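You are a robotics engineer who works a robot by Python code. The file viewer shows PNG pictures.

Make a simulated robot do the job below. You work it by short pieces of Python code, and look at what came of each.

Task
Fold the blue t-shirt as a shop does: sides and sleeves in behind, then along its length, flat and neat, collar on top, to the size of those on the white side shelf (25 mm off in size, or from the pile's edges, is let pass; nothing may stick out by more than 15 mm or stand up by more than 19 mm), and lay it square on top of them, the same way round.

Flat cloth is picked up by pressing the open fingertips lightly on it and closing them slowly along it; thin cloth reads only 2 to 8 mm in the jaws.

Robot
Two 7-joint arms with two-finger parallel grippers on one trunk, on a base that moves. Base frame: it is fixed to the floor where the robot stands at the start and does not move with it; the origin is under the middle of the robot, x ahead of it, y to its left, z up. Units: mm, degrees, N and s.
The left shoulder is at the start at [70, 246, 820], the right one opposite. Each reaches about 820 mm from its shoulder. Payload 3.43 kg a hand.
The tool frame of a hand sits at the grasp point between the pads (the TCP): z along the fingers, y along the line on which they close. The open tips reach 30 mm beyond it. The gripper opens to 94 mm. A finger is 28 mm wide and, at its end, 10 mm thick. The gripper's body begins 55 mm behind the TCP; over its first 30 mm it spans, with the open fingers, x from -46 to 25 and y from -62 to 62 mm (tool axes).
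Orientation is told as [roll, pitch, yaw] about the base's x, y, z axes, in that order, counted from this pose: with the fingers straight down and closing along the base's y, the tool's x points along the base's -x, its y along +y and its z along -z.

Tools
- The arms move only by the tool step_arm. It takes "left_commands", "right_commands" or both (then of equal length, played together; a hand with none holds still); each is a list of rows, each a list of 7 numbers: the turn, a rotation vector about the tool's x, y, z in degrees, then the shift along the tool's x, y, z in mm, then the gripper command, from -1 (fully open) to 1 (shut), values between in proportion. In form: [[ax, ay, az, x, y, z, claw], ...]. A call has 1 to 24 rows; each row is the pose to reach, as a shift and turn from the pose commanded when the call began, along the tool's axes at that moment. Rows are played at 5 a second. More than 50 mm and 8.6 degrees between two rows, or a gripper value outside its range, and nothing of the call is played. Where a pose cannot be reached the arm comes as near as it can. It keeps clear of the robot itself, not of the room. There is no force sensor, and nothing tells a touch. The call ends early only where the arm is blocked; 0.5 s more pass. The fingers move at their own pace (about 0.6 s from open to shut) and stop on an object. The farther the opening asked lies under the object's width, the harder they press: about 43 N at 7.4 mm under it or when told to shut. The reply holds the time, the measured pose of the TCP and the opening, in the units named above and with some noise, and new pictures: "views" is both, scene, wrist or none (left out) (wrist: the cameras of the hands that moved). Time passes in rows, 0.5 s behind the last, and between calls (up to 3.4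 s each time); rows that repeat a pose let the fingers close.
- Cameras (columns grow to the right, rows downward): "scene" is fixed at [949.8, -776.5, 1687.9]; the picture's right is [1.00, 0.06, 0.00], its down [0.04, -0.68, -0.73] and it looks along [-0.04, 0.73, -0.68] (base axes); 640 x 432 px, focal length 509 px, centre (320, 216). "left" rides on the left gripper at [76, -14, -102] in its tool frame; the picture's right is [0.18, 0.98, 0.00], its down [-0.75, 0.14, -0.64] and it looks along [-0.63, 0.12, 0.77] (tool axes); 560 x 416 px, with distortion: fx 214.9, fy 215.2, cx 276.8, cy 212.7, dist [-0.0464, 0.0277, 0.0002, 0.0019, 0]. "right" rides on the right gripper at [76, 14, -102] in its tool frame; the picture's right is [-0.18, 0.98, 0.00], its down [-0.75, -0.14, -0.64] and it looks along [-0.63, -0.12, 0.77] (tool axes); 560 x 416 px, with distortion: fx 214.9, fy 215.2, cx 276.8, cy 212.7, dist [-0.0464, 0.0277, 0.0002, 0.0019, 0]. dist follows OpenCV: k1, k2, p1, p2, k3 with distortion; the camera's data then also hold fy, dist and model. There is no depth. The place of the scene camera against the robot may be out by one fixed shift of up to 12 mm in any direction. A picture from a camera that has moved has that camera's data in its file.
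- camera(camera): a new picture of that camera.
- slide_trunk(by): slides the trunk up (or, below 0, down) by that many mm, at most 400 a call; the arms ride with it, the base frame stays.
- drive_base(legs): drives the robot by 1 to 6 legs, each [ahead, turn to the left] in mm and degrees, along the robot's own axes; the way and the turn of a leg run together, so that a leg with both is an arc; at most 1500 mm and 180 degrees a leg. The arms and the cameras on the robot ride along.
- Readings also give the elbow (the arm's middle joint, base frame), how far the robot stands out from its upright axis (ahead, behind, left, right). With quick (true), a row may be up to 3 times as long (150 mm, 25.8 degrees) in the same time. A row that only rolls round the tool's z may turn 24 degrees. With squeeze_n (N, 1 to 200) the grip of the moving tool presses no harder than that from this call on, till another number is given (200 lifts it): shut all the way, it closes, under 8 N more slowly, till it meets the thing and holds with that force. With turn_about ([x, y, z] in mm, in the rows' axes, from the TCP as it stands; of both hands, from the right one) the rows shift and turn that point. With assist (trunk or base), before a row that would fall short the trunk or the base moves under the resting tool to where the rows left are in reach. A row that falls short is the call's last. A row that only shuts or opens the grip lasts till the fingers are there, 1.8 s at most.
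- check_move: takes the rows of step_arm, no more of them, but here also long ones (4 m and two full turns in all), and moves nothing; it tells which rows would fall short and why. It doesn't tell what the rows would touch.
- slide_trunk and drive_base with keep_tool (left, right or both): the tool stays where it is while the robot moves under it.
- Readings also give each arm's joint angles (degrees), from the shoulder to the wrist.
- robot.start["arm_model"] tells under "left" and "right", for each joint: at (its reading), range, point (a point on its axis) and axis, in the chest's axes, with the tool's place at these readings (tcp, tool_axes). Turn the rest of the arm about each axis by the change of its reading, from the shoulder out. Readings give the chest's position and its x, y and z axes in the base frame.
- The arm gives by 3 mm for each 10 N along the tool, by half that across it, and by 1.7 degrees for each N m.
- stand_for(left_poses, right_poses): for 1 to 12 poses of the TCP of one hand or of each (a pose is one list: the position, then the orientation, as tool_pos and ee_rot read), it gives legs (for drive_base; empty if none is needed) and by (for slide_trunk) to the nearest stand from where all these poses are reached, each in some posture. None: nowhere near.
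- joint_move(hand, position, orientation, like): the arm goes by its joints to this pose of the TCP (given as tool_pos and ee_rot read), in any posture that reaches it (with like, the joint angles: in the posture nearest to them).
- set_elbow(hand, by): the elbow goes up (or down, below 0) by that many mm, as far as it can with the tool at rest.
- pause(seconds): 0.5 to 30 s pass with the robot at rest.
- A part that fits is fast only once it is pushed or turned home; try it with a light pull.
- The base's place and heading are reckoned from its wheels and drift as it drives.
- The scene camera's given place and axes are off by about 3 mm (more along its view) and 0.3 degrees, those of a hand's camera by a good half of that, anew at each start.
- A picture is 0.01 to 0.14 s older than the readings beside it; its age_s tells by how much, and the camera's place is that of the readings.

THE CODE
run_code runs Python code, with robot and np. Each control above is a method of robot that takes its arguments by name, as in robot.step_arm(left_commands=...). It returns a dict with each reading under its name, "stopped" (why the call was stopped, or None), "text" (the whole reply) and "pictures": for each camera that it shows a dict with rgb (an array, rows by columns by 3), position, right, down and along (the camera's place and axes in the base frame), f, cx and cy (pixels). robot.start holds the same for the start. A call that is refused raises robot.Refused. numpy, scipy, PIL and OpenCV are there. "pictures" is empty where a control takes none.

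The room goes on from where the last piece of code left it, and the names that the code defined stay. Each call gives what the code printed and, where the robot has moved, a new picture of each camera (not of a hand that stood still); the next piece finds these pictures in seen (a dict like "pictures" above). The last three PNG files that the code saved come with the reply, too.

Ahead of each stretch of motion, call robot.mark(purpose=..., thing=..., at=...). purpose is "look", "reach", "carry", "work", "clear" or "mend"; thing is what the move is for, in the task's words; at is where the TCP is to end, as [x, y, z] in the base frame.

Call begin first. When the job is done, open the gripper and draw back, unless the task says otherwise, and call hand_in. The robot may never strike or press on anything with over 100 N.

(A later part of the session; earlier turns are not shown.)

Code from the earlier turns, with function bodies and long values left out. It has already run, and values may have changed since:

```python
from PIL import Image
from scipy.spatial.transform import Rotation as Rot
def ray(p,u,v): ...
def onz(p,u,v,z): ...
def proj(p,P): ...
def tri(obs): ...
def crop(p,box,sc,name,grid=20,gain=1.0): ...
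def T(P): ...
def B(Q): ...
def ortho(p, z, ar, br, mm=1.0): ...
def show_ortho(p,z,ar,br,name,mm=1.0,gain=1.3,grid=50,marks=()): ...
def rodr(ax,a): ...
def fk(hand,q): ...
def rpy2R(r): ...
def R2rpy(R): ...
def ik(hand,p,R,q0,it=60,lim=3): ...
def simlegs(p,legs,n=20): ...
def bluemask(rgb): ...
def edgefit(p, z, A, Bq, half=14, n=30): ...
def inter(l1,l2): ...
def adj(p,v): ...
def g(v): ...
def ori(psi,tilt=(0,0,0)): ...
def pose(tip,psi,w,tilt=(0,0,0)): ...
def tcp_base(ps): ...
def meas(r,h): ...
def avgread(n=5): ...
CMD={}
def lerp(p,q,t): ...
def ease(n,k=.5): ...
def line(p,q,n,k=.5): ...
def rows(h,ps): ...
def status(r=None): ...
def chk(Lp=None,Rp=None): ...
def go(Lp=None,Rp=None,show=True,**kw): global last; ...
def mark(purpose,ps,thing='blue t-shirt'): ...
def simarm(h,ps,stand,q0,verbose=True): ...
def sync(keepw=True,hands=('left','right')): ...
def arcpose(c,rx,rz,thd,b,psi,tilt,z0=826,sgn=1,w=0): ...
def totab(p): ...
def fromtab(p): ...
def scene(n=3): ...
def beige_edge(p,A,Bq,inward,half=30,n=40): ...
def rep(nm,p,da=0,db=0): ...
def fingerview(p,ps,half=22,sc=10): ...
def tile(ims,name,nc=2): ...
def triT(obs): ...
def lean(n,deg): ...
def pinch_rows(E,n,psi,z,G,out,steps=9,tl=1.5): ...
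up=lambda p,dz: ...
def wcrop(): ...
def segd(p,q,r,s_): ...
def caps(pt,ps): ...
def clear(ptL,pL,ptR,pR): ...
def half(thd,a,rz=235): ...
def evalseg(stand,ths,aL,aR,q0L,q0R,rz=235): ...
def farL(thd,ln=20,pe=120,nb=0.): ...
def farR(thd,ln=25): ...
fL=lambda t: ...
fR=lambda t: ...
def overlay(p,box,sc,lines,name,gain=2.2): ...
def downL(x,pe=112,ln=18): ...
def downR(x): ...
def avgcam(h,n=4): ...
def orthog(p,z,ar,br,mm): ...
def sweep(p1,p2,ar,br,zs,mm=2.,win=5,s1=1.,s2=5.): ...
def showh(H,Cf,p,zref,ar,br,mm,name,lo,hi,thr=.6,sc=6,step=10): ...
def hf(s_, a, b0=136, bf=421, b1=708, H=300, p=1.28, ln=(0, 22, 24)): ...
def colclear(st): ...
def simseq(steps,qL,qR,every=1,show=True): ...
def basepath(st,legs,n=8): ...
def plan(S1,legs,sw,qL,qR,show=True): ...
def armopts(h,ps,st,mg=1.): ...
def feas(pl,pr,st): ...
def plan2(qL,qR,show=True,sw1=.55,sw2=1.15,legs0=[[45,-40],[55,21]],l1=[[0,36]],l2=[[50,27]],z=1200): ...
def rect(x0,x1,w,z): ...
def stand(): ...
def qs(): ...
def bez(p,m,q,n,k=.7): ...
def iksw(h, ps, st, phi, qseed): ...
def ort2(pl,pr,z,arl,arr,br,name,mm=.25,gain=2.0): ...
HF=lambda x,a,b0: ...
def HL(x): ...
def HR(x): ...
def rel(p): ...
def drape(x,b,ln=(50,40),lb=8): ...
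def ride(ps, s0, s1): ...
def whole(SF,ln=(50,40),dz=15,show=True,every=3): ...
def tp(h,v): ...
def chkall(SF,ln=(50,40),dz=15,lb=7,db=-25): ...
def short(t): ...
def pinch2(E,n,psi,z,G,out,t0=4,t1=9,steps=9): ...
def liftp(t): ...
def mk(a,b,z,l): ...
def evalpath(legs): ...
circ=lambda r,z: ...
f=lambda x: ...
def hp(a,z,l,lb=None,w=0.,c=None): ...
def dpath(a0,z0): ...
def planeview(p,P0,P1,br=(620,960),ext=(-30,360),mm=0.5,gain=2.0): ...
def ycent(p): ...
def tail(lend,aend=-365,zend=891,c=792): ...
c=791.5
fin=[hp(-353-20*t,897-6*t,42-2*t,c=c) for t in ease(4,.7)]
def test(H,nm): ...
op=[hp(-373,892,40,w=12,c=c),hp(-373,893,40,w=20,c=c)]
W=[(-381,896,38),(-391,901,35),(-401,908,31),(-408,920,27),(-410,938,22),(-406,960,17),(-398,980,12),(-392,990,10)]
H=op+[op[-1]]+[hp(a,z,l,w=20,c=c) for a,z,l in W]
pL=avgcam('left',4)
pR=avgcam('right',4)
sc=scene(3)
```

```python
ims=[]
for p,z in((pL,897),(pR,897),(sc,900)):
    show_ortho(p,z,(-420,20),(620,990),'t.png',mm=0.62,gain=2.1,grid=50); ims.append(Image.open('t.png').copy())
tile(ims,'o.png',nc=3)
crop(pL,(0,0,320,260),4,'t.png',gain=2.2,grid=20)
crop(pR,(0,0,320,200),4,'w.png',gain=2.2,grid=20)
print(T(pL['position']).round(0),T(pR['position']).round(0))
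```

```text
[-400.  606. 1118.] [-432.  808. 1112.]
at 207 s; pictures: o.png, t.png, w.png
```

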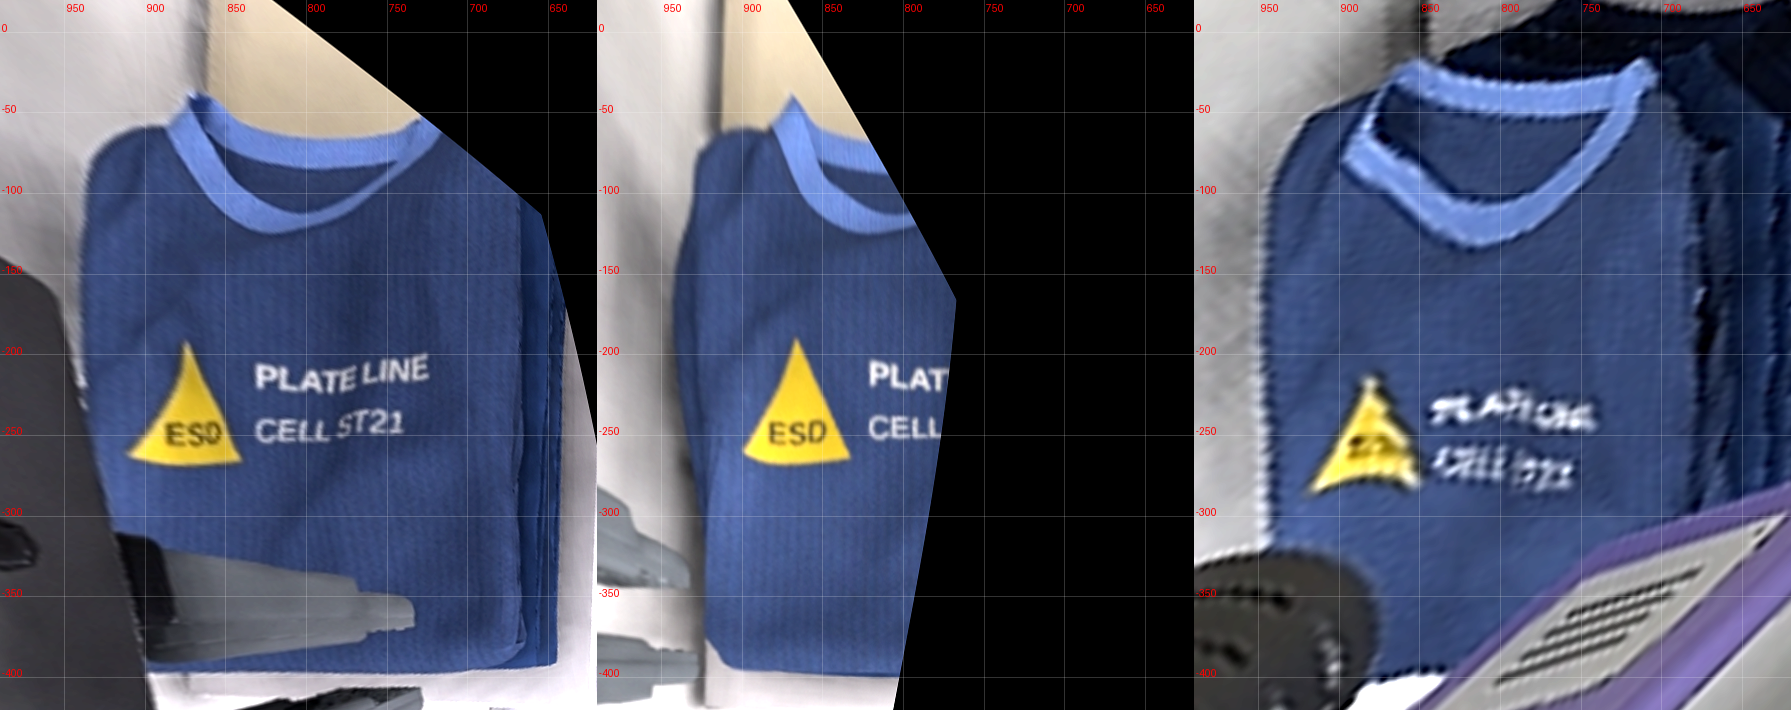

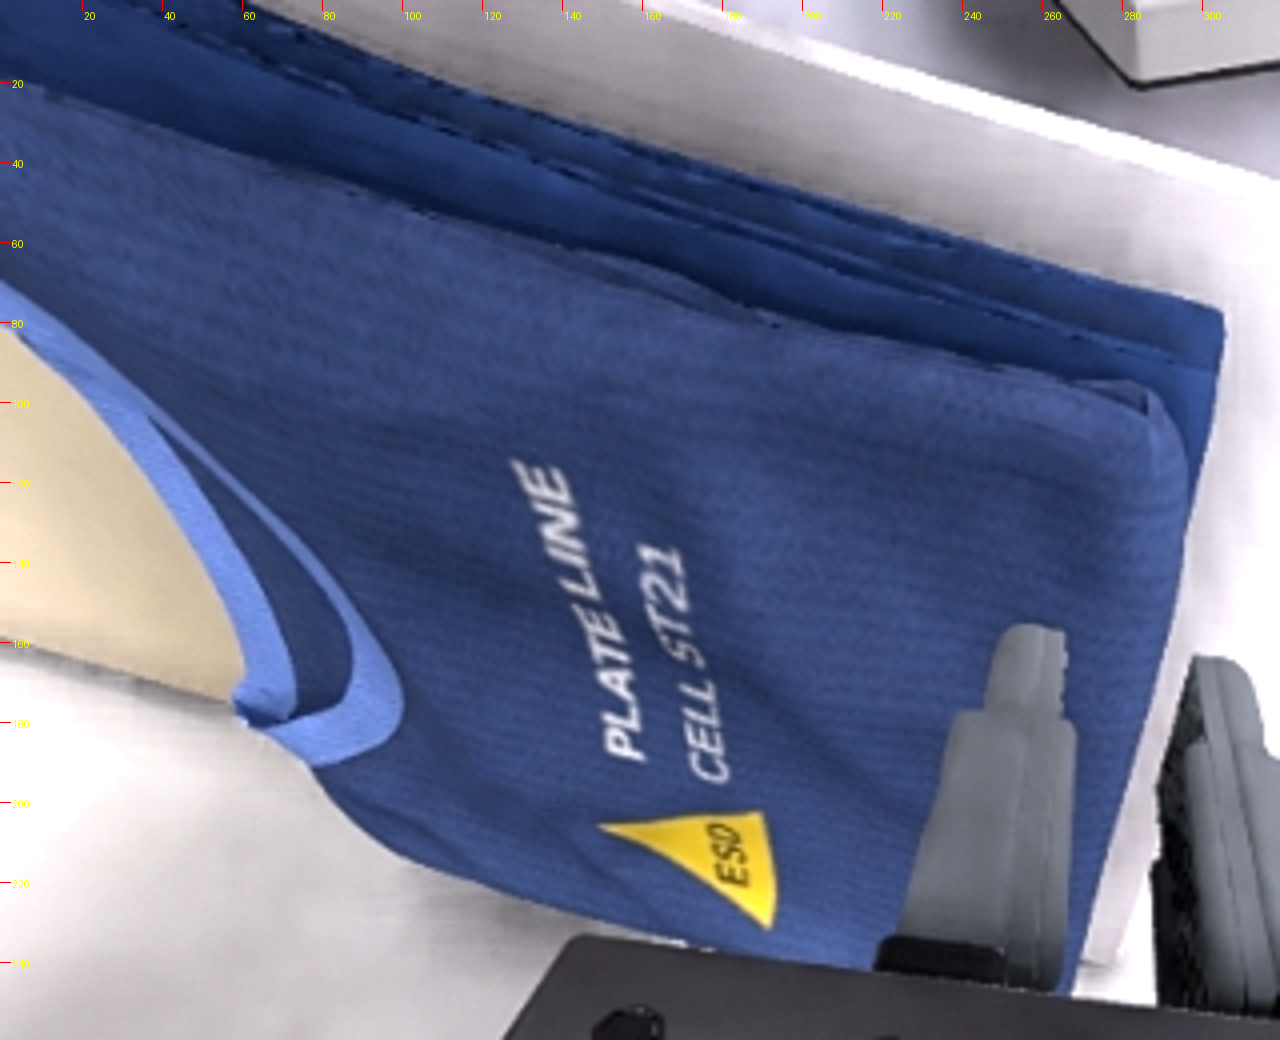

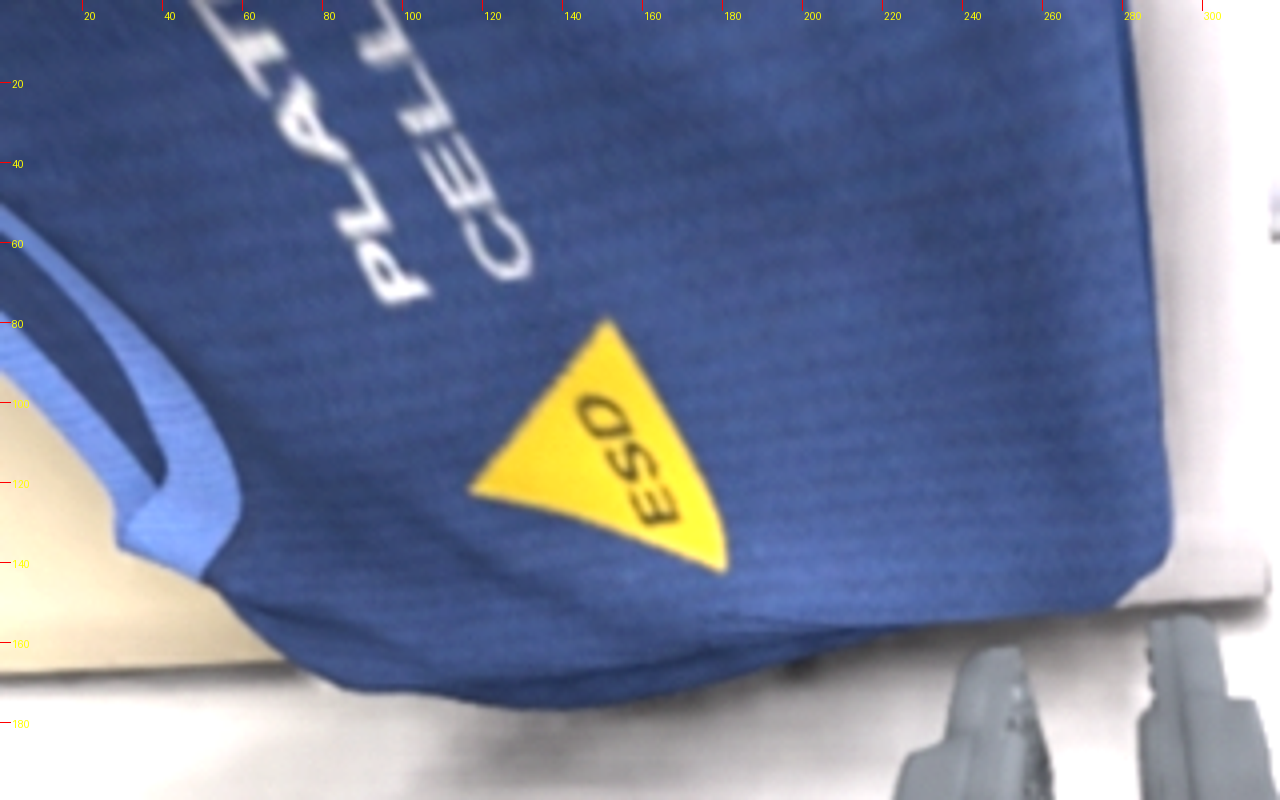

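```python
pL0,pR0,sc0=pL,pR,sc
tg=pose((-115,876,985),178,70,lean((0,-1),3))
Rp=bez(CMD['right'],(-260,835,1010),tg,14)
chk(None,Rp)
r,_,_=simseq([(CMD['left'],b,stand()) for b in Rp],*qs(),3)
```

```text
every row is in reach
0 [-392.  693.  990.] [-264  363  107 1203] e0/0 d29 w15 c106 [109, 36, 74, 127, -59, -78, 94] [115, 7, 57, 78, -37, -93, 102]
3 [-392.  693.  990.] [-264  363  107 1203] e0/0 d49 w33 c106 [109, 36, 74, 127, -59, -78, 94] [118, 20, 59, 95, -44, -91, 89]
6 [-392.  693.  990.] [-264  363  107 1203] e0/0 d97 w44 c106 [109, 36, 74, 127, -59, -78, 94] [118, 39, 61, 111, -52, -92, 66]
9 [-392.  693.  990.] [-264  363  107 1203] e0/0 d160 w39 c106 [109, 36, 74, 127, -59, -78, 94] [117, 58, 62, 119, -56, -96, 36]
12 [-392.  693.  990.] [-264  363  107 1203] e0/0 d215 w26 c106 [109, 36, 74, 127, -59, -78, 94] [115, 69, 63, 120, -57, -98, 10]
13 [-392.  693.  990.] [-264  363  107 1203] e0/0 d225 w23 c106 [109, 36, 74, 127, -59, -78, 94] [115, 71, 63, 120, -57, -98, 6]
at 207 s; pictures: scene
```

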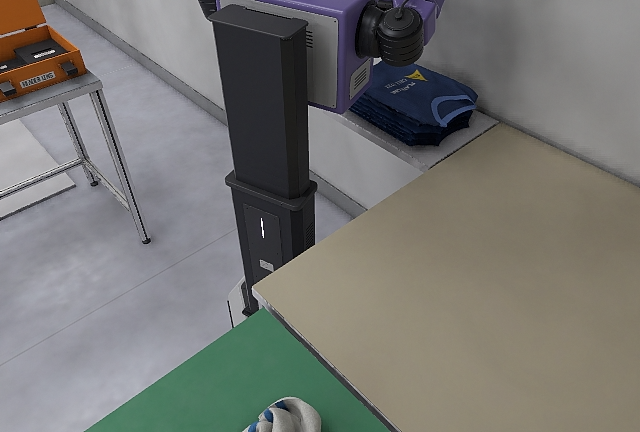

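```python
mark('look',tg)
go(None,Rp)
pR=avgcam('right',5); print(T(pR['position']).round(0))
Image.fromarray(np.clip(pR['rgb']*2.1,0,255).astype(np.uint8)).crop((100,0,520,290)).resize((1470,1015),Image.BICUBIC).save('w.png')
ims=[]
for p,z in((pR,905),(pR,885)):
    show_ortho(p,z,(-420,20),(620,990),'t.png',mm=0.5,gain=2.2,grid=25); ims.append(Image.open('t.png').copy())
tile(ims,'o.png',nc=2)
```

```text
NOTE ["right joints allow a turn about the tool's z of: [170.0, -180.0]"]
left tip [-391.   690.7  990.1] cmd [-392.  693.  990.] w 20.1 zdir [ 0.18  0.07 -0.98] q [109, 35, 74, 128, -59, -78, 94] elbow [-733.  545. 1279.]
right tip [-115.1  877.7  983.9] cmd [-115.  876.  985.] w 70.3 zdir [-0.    0.05 -1.  ] q [116, 71, 62, 119, -57, -98, 6] elbow [ 169.  693. 1244.]
base [-264.  363.] 107.1 chest z 1202.9 t 210.8 stopped None
[ -40.  854. 1116.]
at 211 s; pictures: scene, right, w.png, t.png, o.png
```

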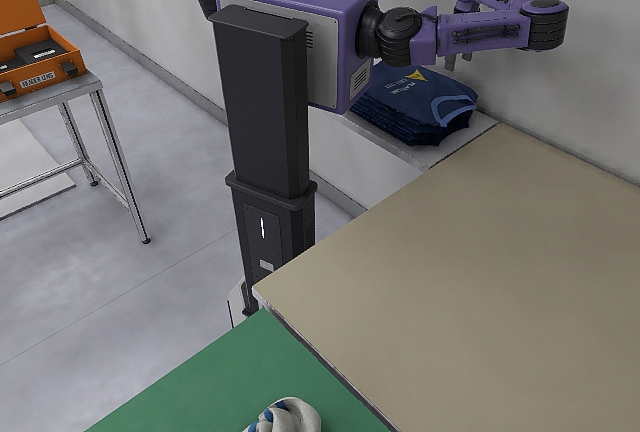

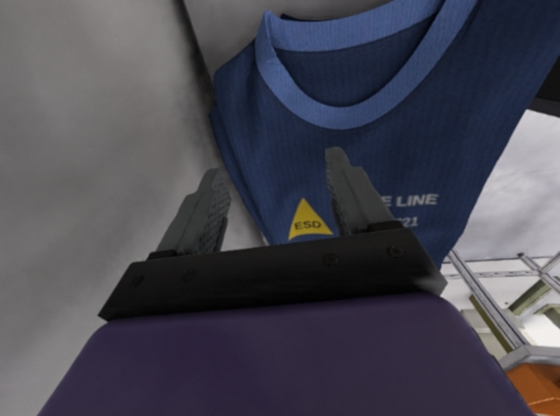

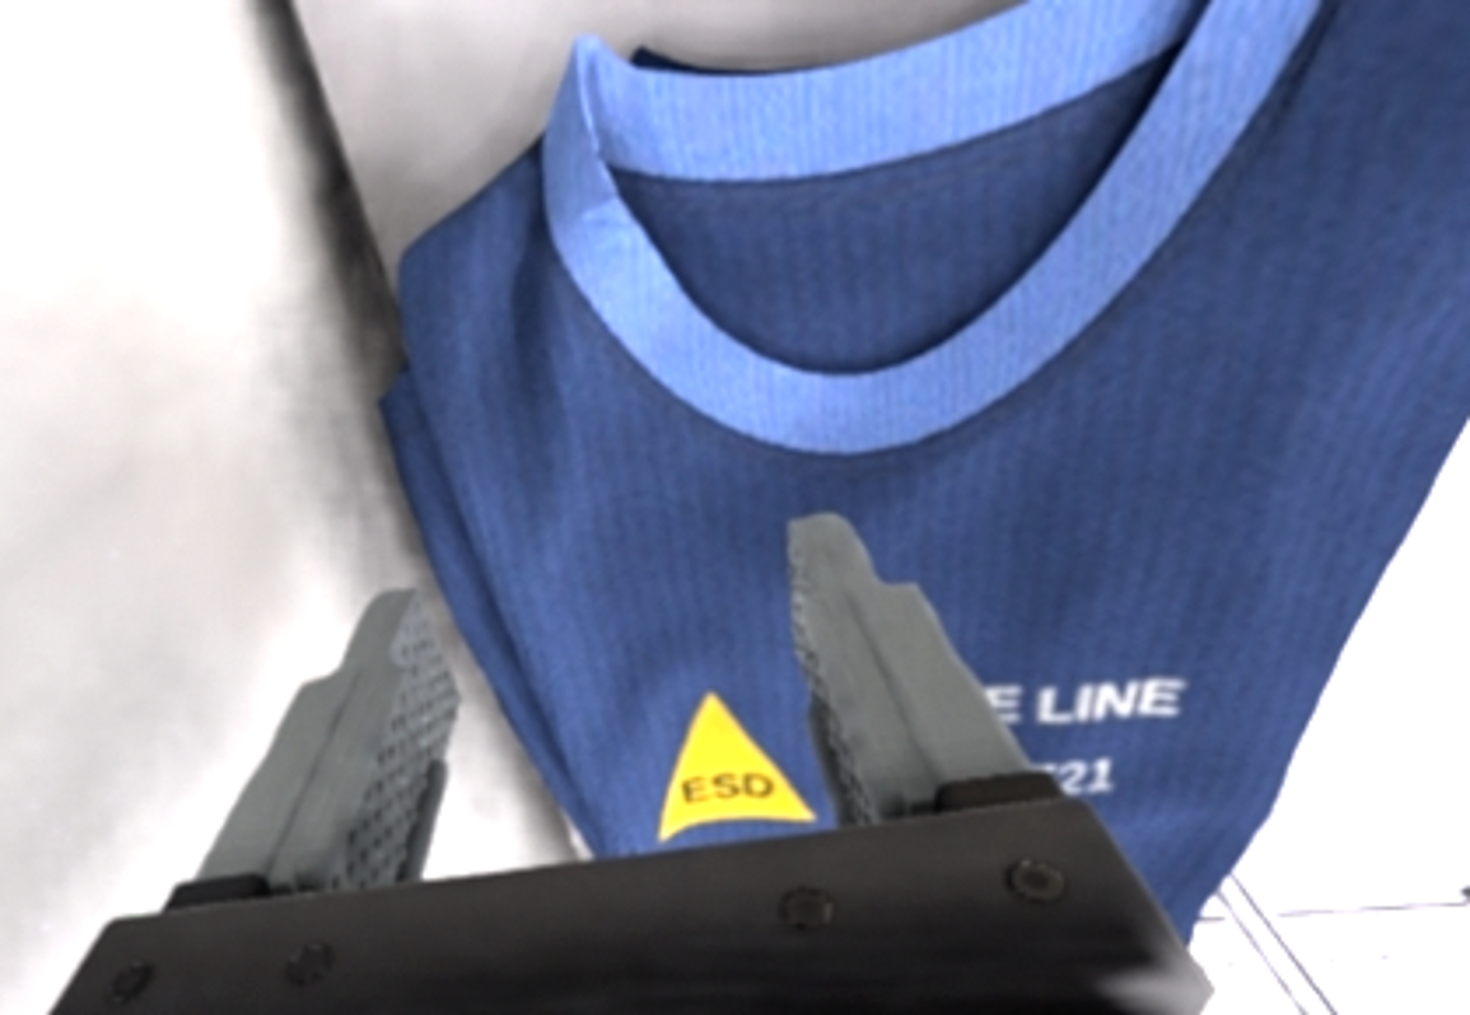

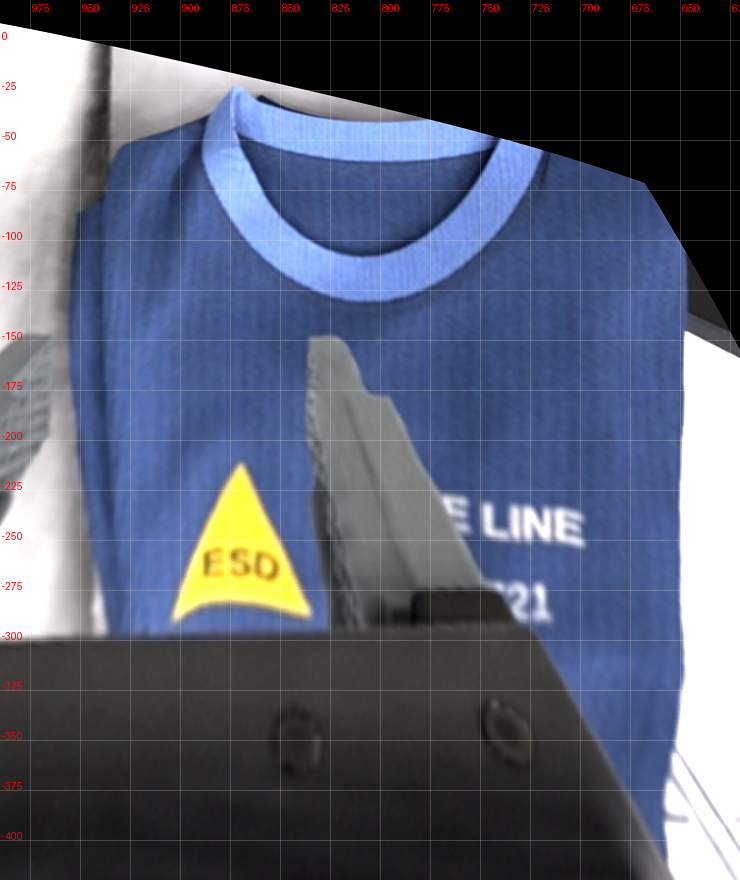

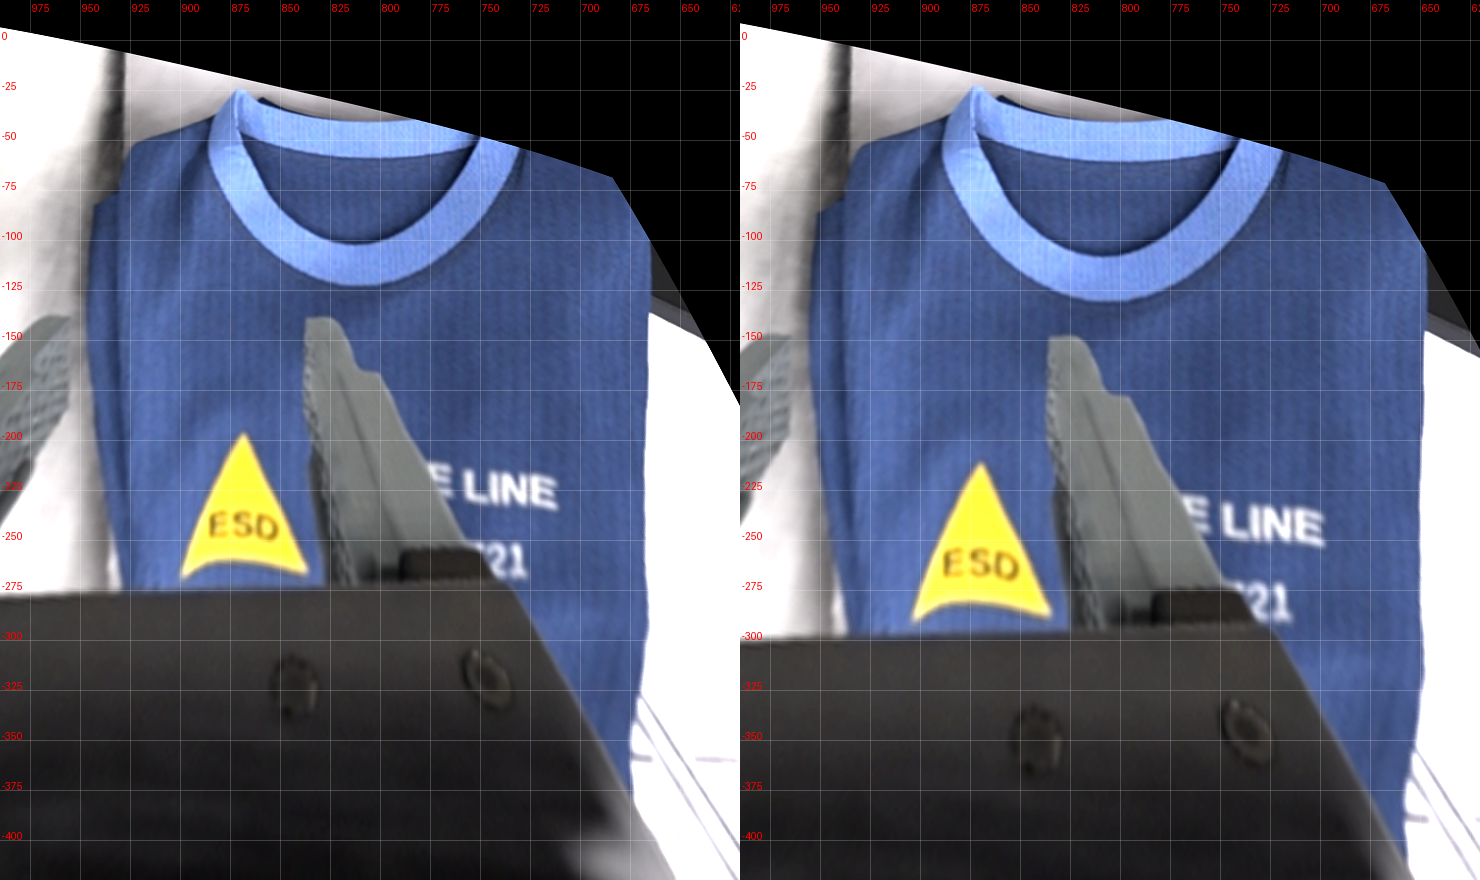

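```python
crop(pR,(170,0,300,250),5,'w.png',gain=2.8,grid=10)
crop(pR0,(20,110,240,190),7,'t.png',gain=2.6,grid=10)
for nm,v in {'apex':[(pR,303,197.5),(pR0,116.5,121.5),(pL0,149,206)],
 'tri far':[(pR,288.5,239.5),(pR0,181,142.5),(pL0,192,231)],
 'tri near':[(pR,333,234),(pR0,151,78.5),(pL0,190,202)],
 'collar tip':[(pR,268,10),(pR0,28.5,135),(pL0,58,174)],
 'E':[(pR,437.5,199),(pL0,134,115.5)]}.items(): print(nm,triT(v))
def edgeline(p,pts,zs):
    for z in zs: print(z,[T(onz(p,u,v,z))[:2].round(0).tolist() for u,v in pts])
edgeline(pR,[(208.5,115),(213,135),(220,160),(235,190),(252,220),(267,243)],(875,885,895))
edgeline(pR0,[(88,172),(105,173),(120,176),(140,177),(165,174),(190,166),(215,158)],(875,885,895))
edgeline(pR,[(185,0),(195,28),(205,55)],(822,))
edgeline(pR0,[(10,167),(60,165),(290,151),(310,149)],(822,))
```

```text
apex (array([-197.6,  866.1,  903.6]), [1.9, 2.2, 0.4])
tri far (array([-267.4,  897.6,  905. ]), [1.3, 1.4, 0.6])
tri near (array([-268.9,  833.5,  902.9]), [1.9, 2.0, 0.5])
collar tip (array([-23.5, 870.2, 886.8]), [0.3, 0.7, 0.9])
E (array([-220.7,  716.3,  912.3]), [0.0, 0.0])
875 [[-89.0, 955.0], [-111.0, 959.0], [-143.0, 963.0], [-190.0, 960.0], [-248.0, 953.0], [-303.0, 943.0]]
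885 [[-87.0, 951.0], [-108.0, 955.0], [-138.0, 958.0], [-183.0, 955.0], [-239.0, 948.0], [-292.0, 939.0]]
895 [[-85.0, 947.0], [-105.0, 950.0], [-134.0, 954.0], [-177.0, 951.0], [-230.0, 944.0], [-281.0, 935.0]]
875 [[-43.0, 940.0], [-76.0, 945.0], [-101.0, 952.0], [-139.0, 957.0], [-188.0, 955.0], [-238.0, 945.0], [-282.0, 936.0]]
885 [[-60.0, 935.0], [-91.0, 939.0], [-115.0, 946.0], [-151.0, 951.0], [-199.0, 949.0], [-246.0, 939.0], [-288.0, 931.0]]
895 [[-76.0, 929.0], [-106.0, 933.0], [-129.0, 940.0], [-163.0, 944.0], [-209.0, 943.0], [-254.0, 933.0], [-295.0, 925.0]]
822 [[7.0, 954.0], [-15.0, 954.0], [-38.0, 954.0]]
822 [[233.0, 945.0], [97.0, 949.0], [-374.0, 964.0], [-404.0, 964.0]]
at 211 s; pictures: w.png, t.png
```

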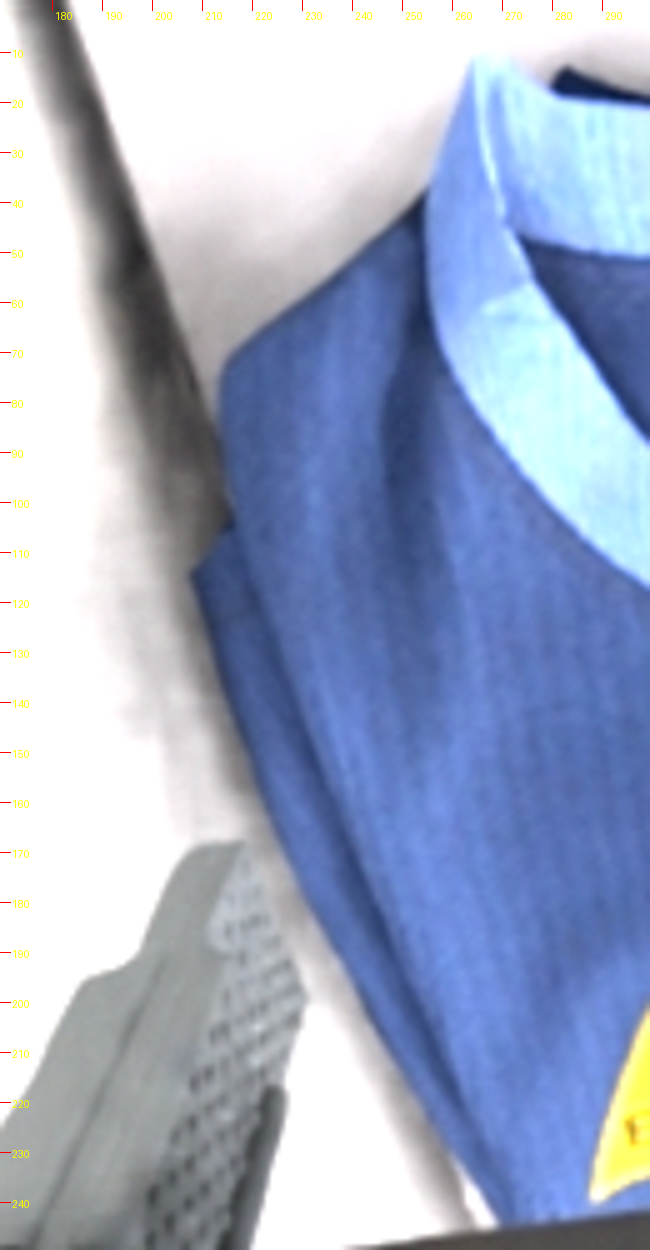

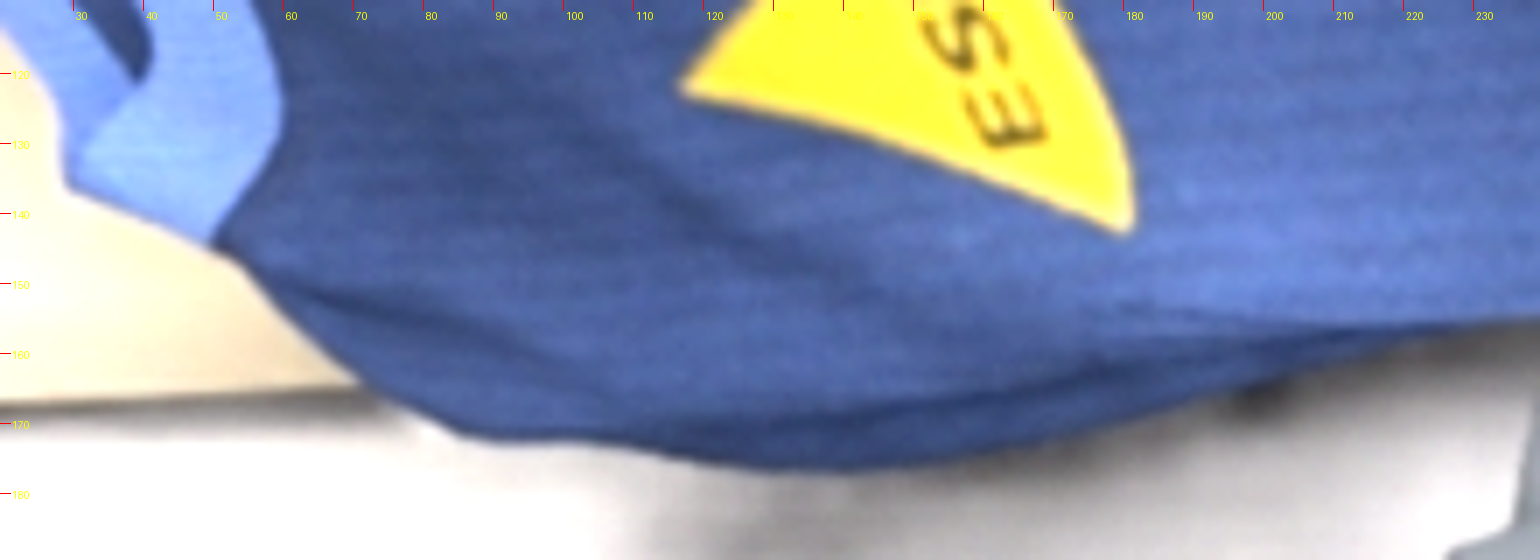

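```python
pR1=pR
tg=pose((-150,866,888),178.5,70,lean((0,1),0.5))
Rp=bez(CMD['right'],(-150,866,975),tg,9,.8)
chk(None,Rp+[pose((-150,882,884),178.5,70)])
mark('mend',tg)
go(None,Rp)
pR=avgcam('right',3); sc=scene(2)
def rview(p,name='w.png',box=(100,0,460,260),s=4,g=2.4): Image.fromarray(np.clip(p['rgb']*g,0,255).astype(np.uint8)).crop(box).resize(((box[2]-box[0])*s,(box[3]-box[1])*s),Image.BICUBIC).save(name)
rview(pR); crop(sc,(340,0,520,160),6,'s.png',gain=2.0)
```

```text
every row is in reach
NOTE ["right joints allow a turn about the tool's z of: [270.0, -180.0]"]
left tip [-391.   690.4  990.1] cmd [-392.  693.  990.] w 20.1 zdir [ 0.18  0.07 -0.98] q [109, 35, 74, 128, -59, -78, 94] elbow [-733.  545. 1279.]
right tip [-150.4  867.4  889.6] cmd [-150.  866.  888.] w 70.7 zdir [-0.   -0.01 -1.  ] q [103, 61, 60, 114, -68, -83, 5] elbow [ 134.  730. 1227.]
base [-264.  363.] 107.1 chest z 1203.2 t 213.3 stopped None
at 213 s; pictures: scene, right, w.png, s.png
```

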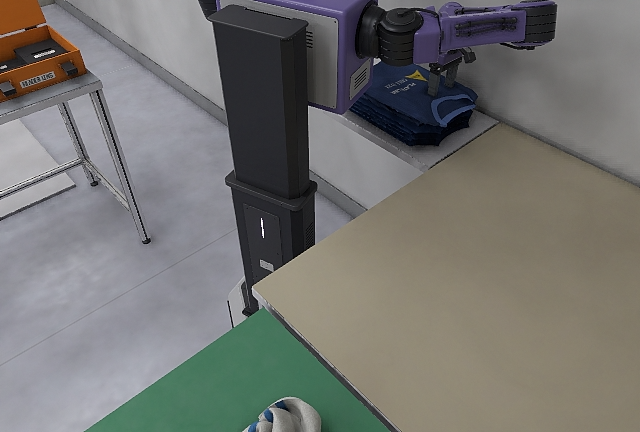

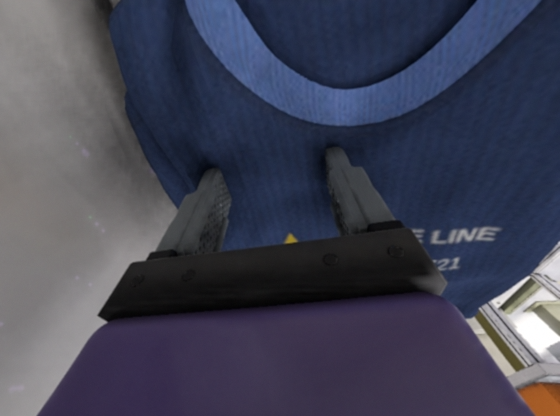

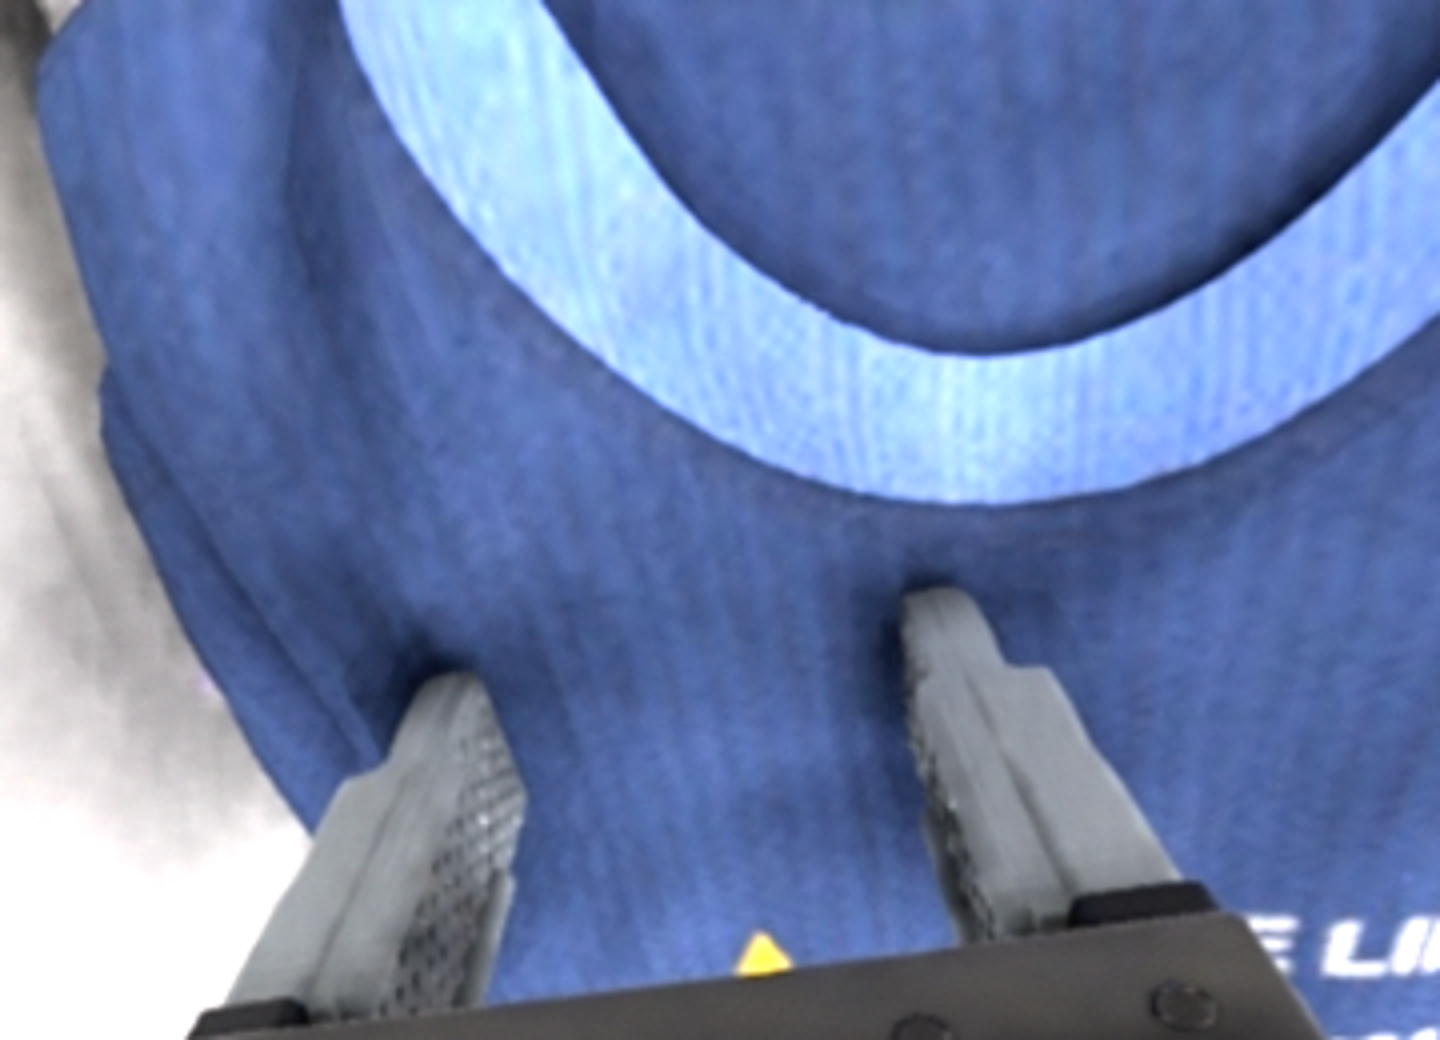

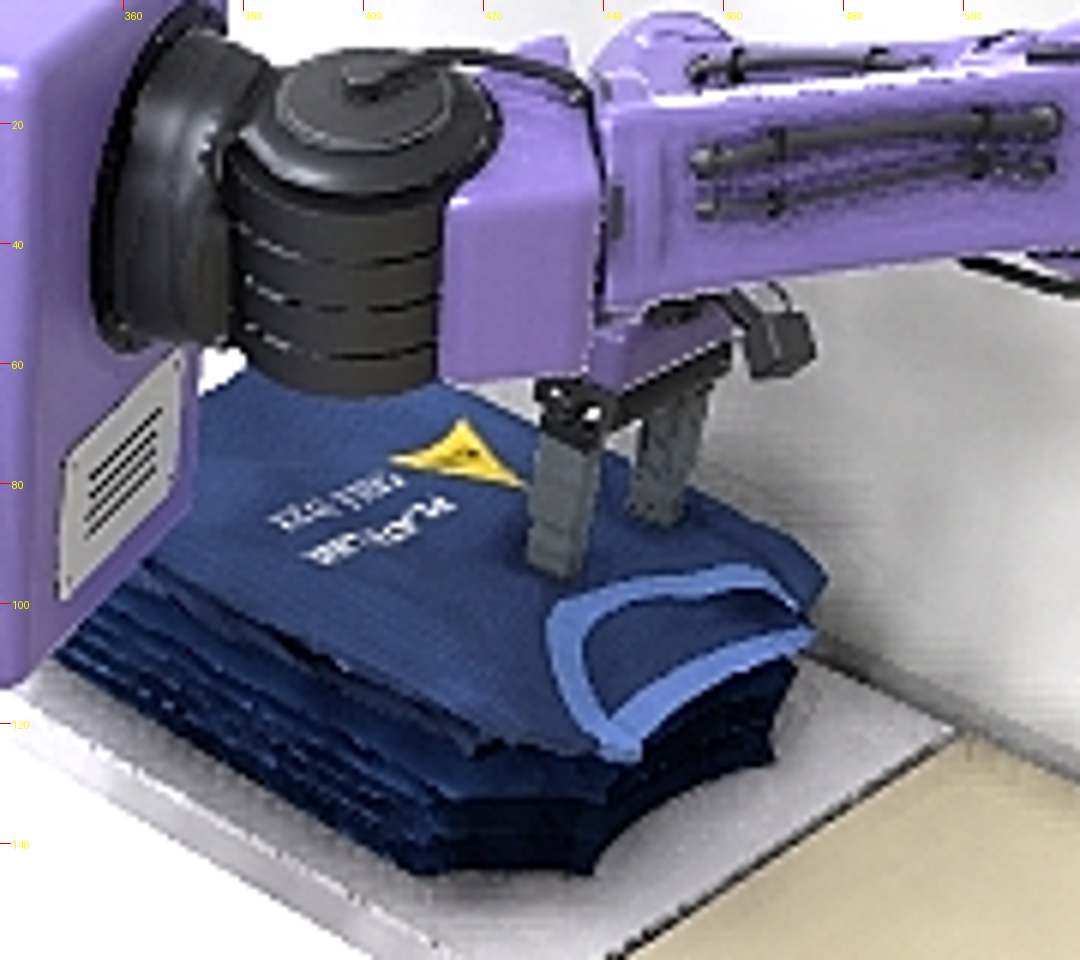

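```python
pRa=pR; sca=sc
tg=pose((-150,878,888),178.5,70,lean((0,1),0.5))
mark('mend',tg)
go(None,line(CMD['right'],tg,4))
pR=avgcam('right',3); sc=scene(2)
ims=[]
for p in(pRa,pR):
    show_ortho(p,890,(-260,-20),(760,980),'t.png',mm=0.28,gain=2.4,grid=20); ims.append(Image.open('t.png').copy())
tile(ims,'o.png',nc=2)
ims=[]
for p in(sca,sc):
    crop(p,(380,50,490,150),8,'t.png',gain=2.2,grid=10); ims.append(Image.open('t.png').copy())
tile(ims,'t.png',nc=2)
```

```text
NOTE ["right joints allow a turn about the tool's z of: [260.0, -180.0]"]
left tip [-391.   690.7  990.7] cmd [-392.  693.  990.] w 20.1 zdir [ 0.18  0.07 -0.98] q [109, 35, 74, 128, -60, -78, 94] elbow [-730.  546. 1279.]
right tip [-151.7  879.1  890.2] cmd [-150.  878.  888.] w 70.2 zdir [-0.   -0.01 -1.  ] q [100, 60, 62, 111, -67, -84, 3] elbow [ 128.  732. 1224.]
base [-264.  363.] 107.1 chest z 1203.5 t 214.6 stopped None
at 216 s; pictures: scene, right, o.png, t.png
```

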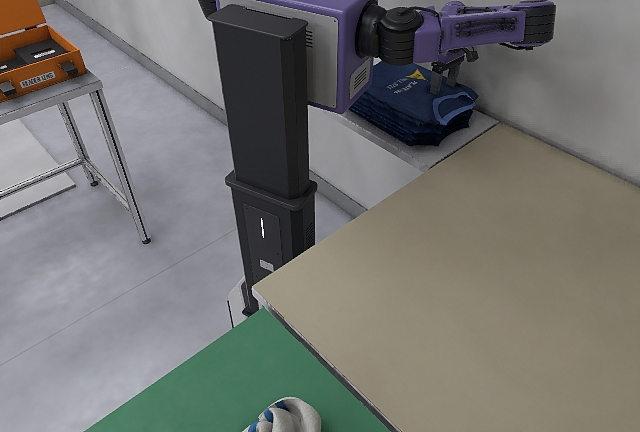

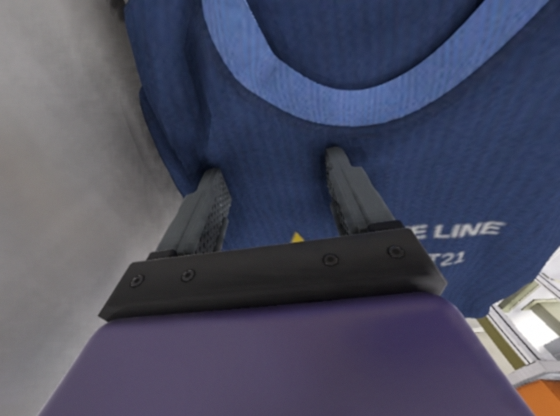

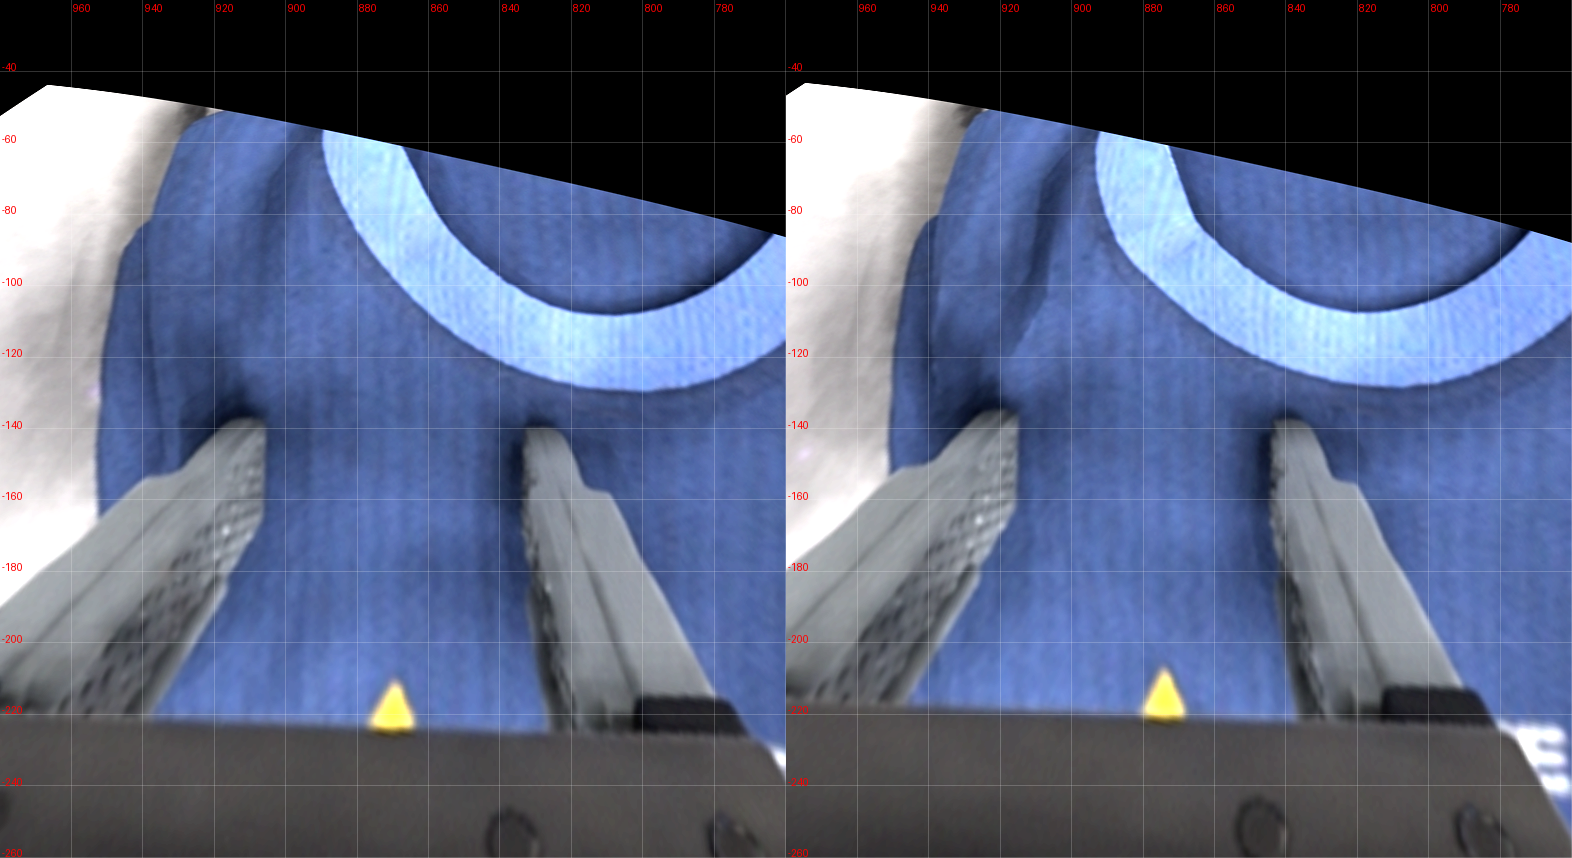

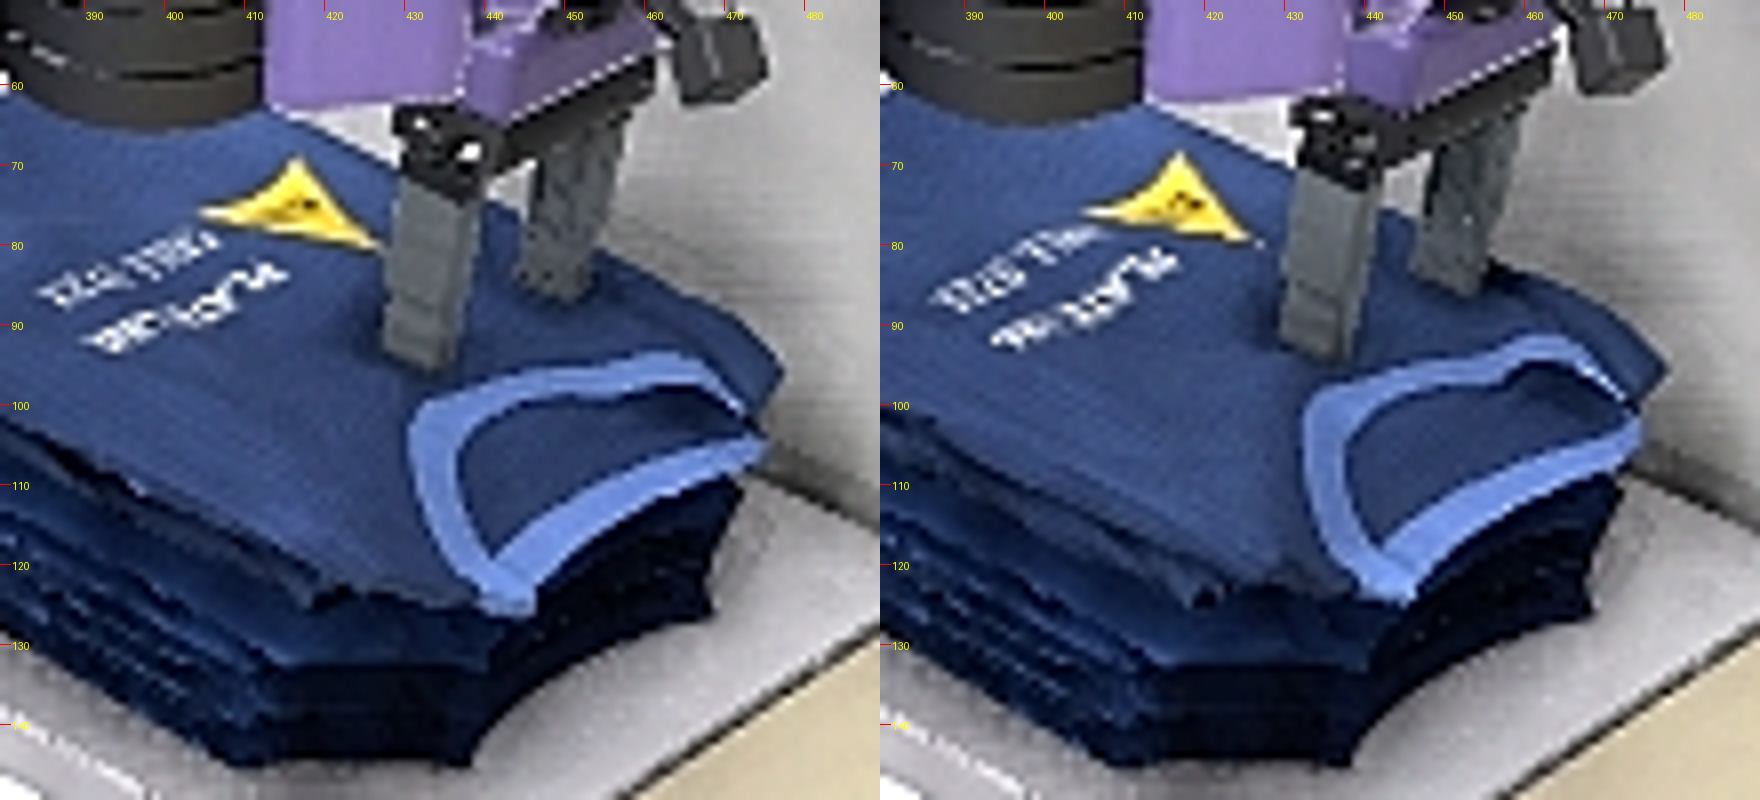

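```python
def t1(h,ps,nm):
    r=robot.check_move(**{h+'_commands':rows(h,ps)}); print(nm,r['text'][:260])
u=up(CMD['right'],50)
for a in(-120,-150):
  for nm,tl in(('vert',lean((0,-1),4)),('+a10',lean((1,0),10)),('+b8',lean((0,1),8))):
    g=pose((a,680,884),178.5,50,tl); P=[u]+line(u,up(g,50),6)+[g,(g[0]+[0,-15,0],g[1],0.)]
    t1('right',P,'R %d %s'%(a,nm))
for a in(-120,-150):
  for l in(15,30):
    g=pose((a,680,884),-1.5,50,lean((-1,0),l)); P=line(CMD['left'],up(g,60),8)+[g,(g[0]+[0,-15,0],g[1],0.)]
    t1('left',P,'L %d %d'%(a,l))
```

```text
R -120 vert right hand would fall short: row 5, 6, 7, 8, 9 (row 5: joint 4 at its end (1 is at the shoulder); short by 8.0 mm and 0.0 degrees; the last pose is in reach with the trunk moved by -300.0 mm; with assist the robot looks for a place from which the rows are in r
R -120 +a10 right hand would fall short: row 5, 6, 7, 8, 9 (row 5: joint 4 at its end (1 is at the shoulder); short by 5.0 mm and 0.0 degrees; the last pose is in reach with the trunk moved by -300.0 mm; with assist the robot looks for a place from which the rows are in r
R -120 +b8 right hand would fall short: row 6, 7, 8, 9 (row 6: joint 4 at its end (1 is at the shoulder); short by 8.0 mm and 0.0 degrees; the last pose is in reach with the trunk moved by 50.0 mm; with assist the robot looks for a place from which the rows are in reach)
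R -150 vert right hand would fall short: row 6, 7, 8, 9 (row 6: joint 4 at its end (1 is at the shoulder); short by 36.0 mm and 1.0 degrees; the last pose is in reach with the trunk moved by -300.0 mm; with assist the robot looks for a place from which the rows are in rea
R -150 +a10 right hand would fall short: row 6, 7, 8, 9 (row 6: joint 4 at its end (1 is at the shoulder); short by 35.0 mm and 2.0 degrees; the last pose is in reach with the trunk moved by -300.0 mm; with assist the robot looks for a place from which the rows are in rea
R -150 +b8 right hand would fall short: row 7, 9 (row 7: joint 4 at its end (1 is at the shoulder); short by 20.0 mm and 1.0 degrees; the last pose is in reach with the trunk moved by 50.0 mm; with assist the robot looks for a place from which the rows are in reach)
L -120 15 every row is in reach
L -120 30 every row is in reach
L -150 15 every row is in reach
L -150 30 every row is in reach
at 216 s; pictures: scene
```

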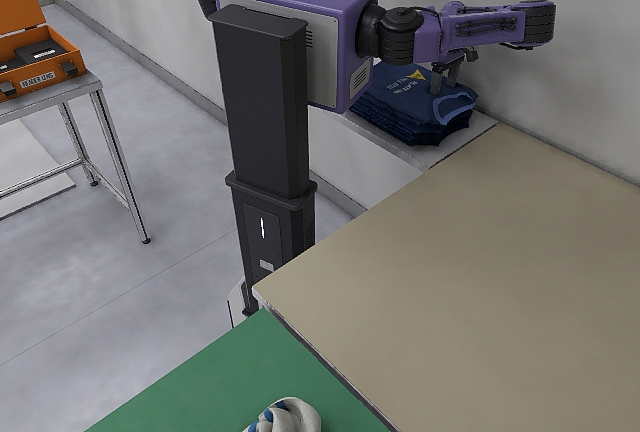

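```python
gr_=pose((-135,868,945),178.5,70)
for a in(-125,-140,-155):
  for l in(0,4,8):
    tl=(Rot.from_rotvec(np.radians(lean((-1,0),l)))*Rot.from_rotvec(np.radians(lean((0,-1),5)))).as_rotvec(degrees=True)
    tl2=(Rot.from_rotvec(np.radians(lean((-1,0),l)))*Rot.from_rotvec(np.radians(lean((0,-1),9)))).as_rotvec(degrees=True)
    g=pose((a,680,884),-1.5,50,tl); P=line(CMD['left'],up(g,60),8)+[g,pose((a,695,884),-1.5,0,tl2),pose((a,665,888),-1.5,0,tl2)]
    r=robot.check_move(left_commands=rows('left',P),right_commands=rows('right',[up(CMD['right'],30)]+[gr_]*10)); print(a,l,r['text'][:200])
```

```text
-125 0 left hand would fall short: row 9, 10, 11 (row 9: the arm would meet the robot's body; short by 56.0 mm and 0.0 degrees; the last pose is in reach with the trunk moved by -100.0 mm; with assist the ro
-125 4 every row is in reach
-125 8 every row is in reach
-140 0 every row is in reach
-140 4 every row is in reach
-140 8 every row is in reach
-155 0 every row is in reach
-155 4 every row is in reach
-155 8 every row is in reach
at 216 s; pictures: scene
```

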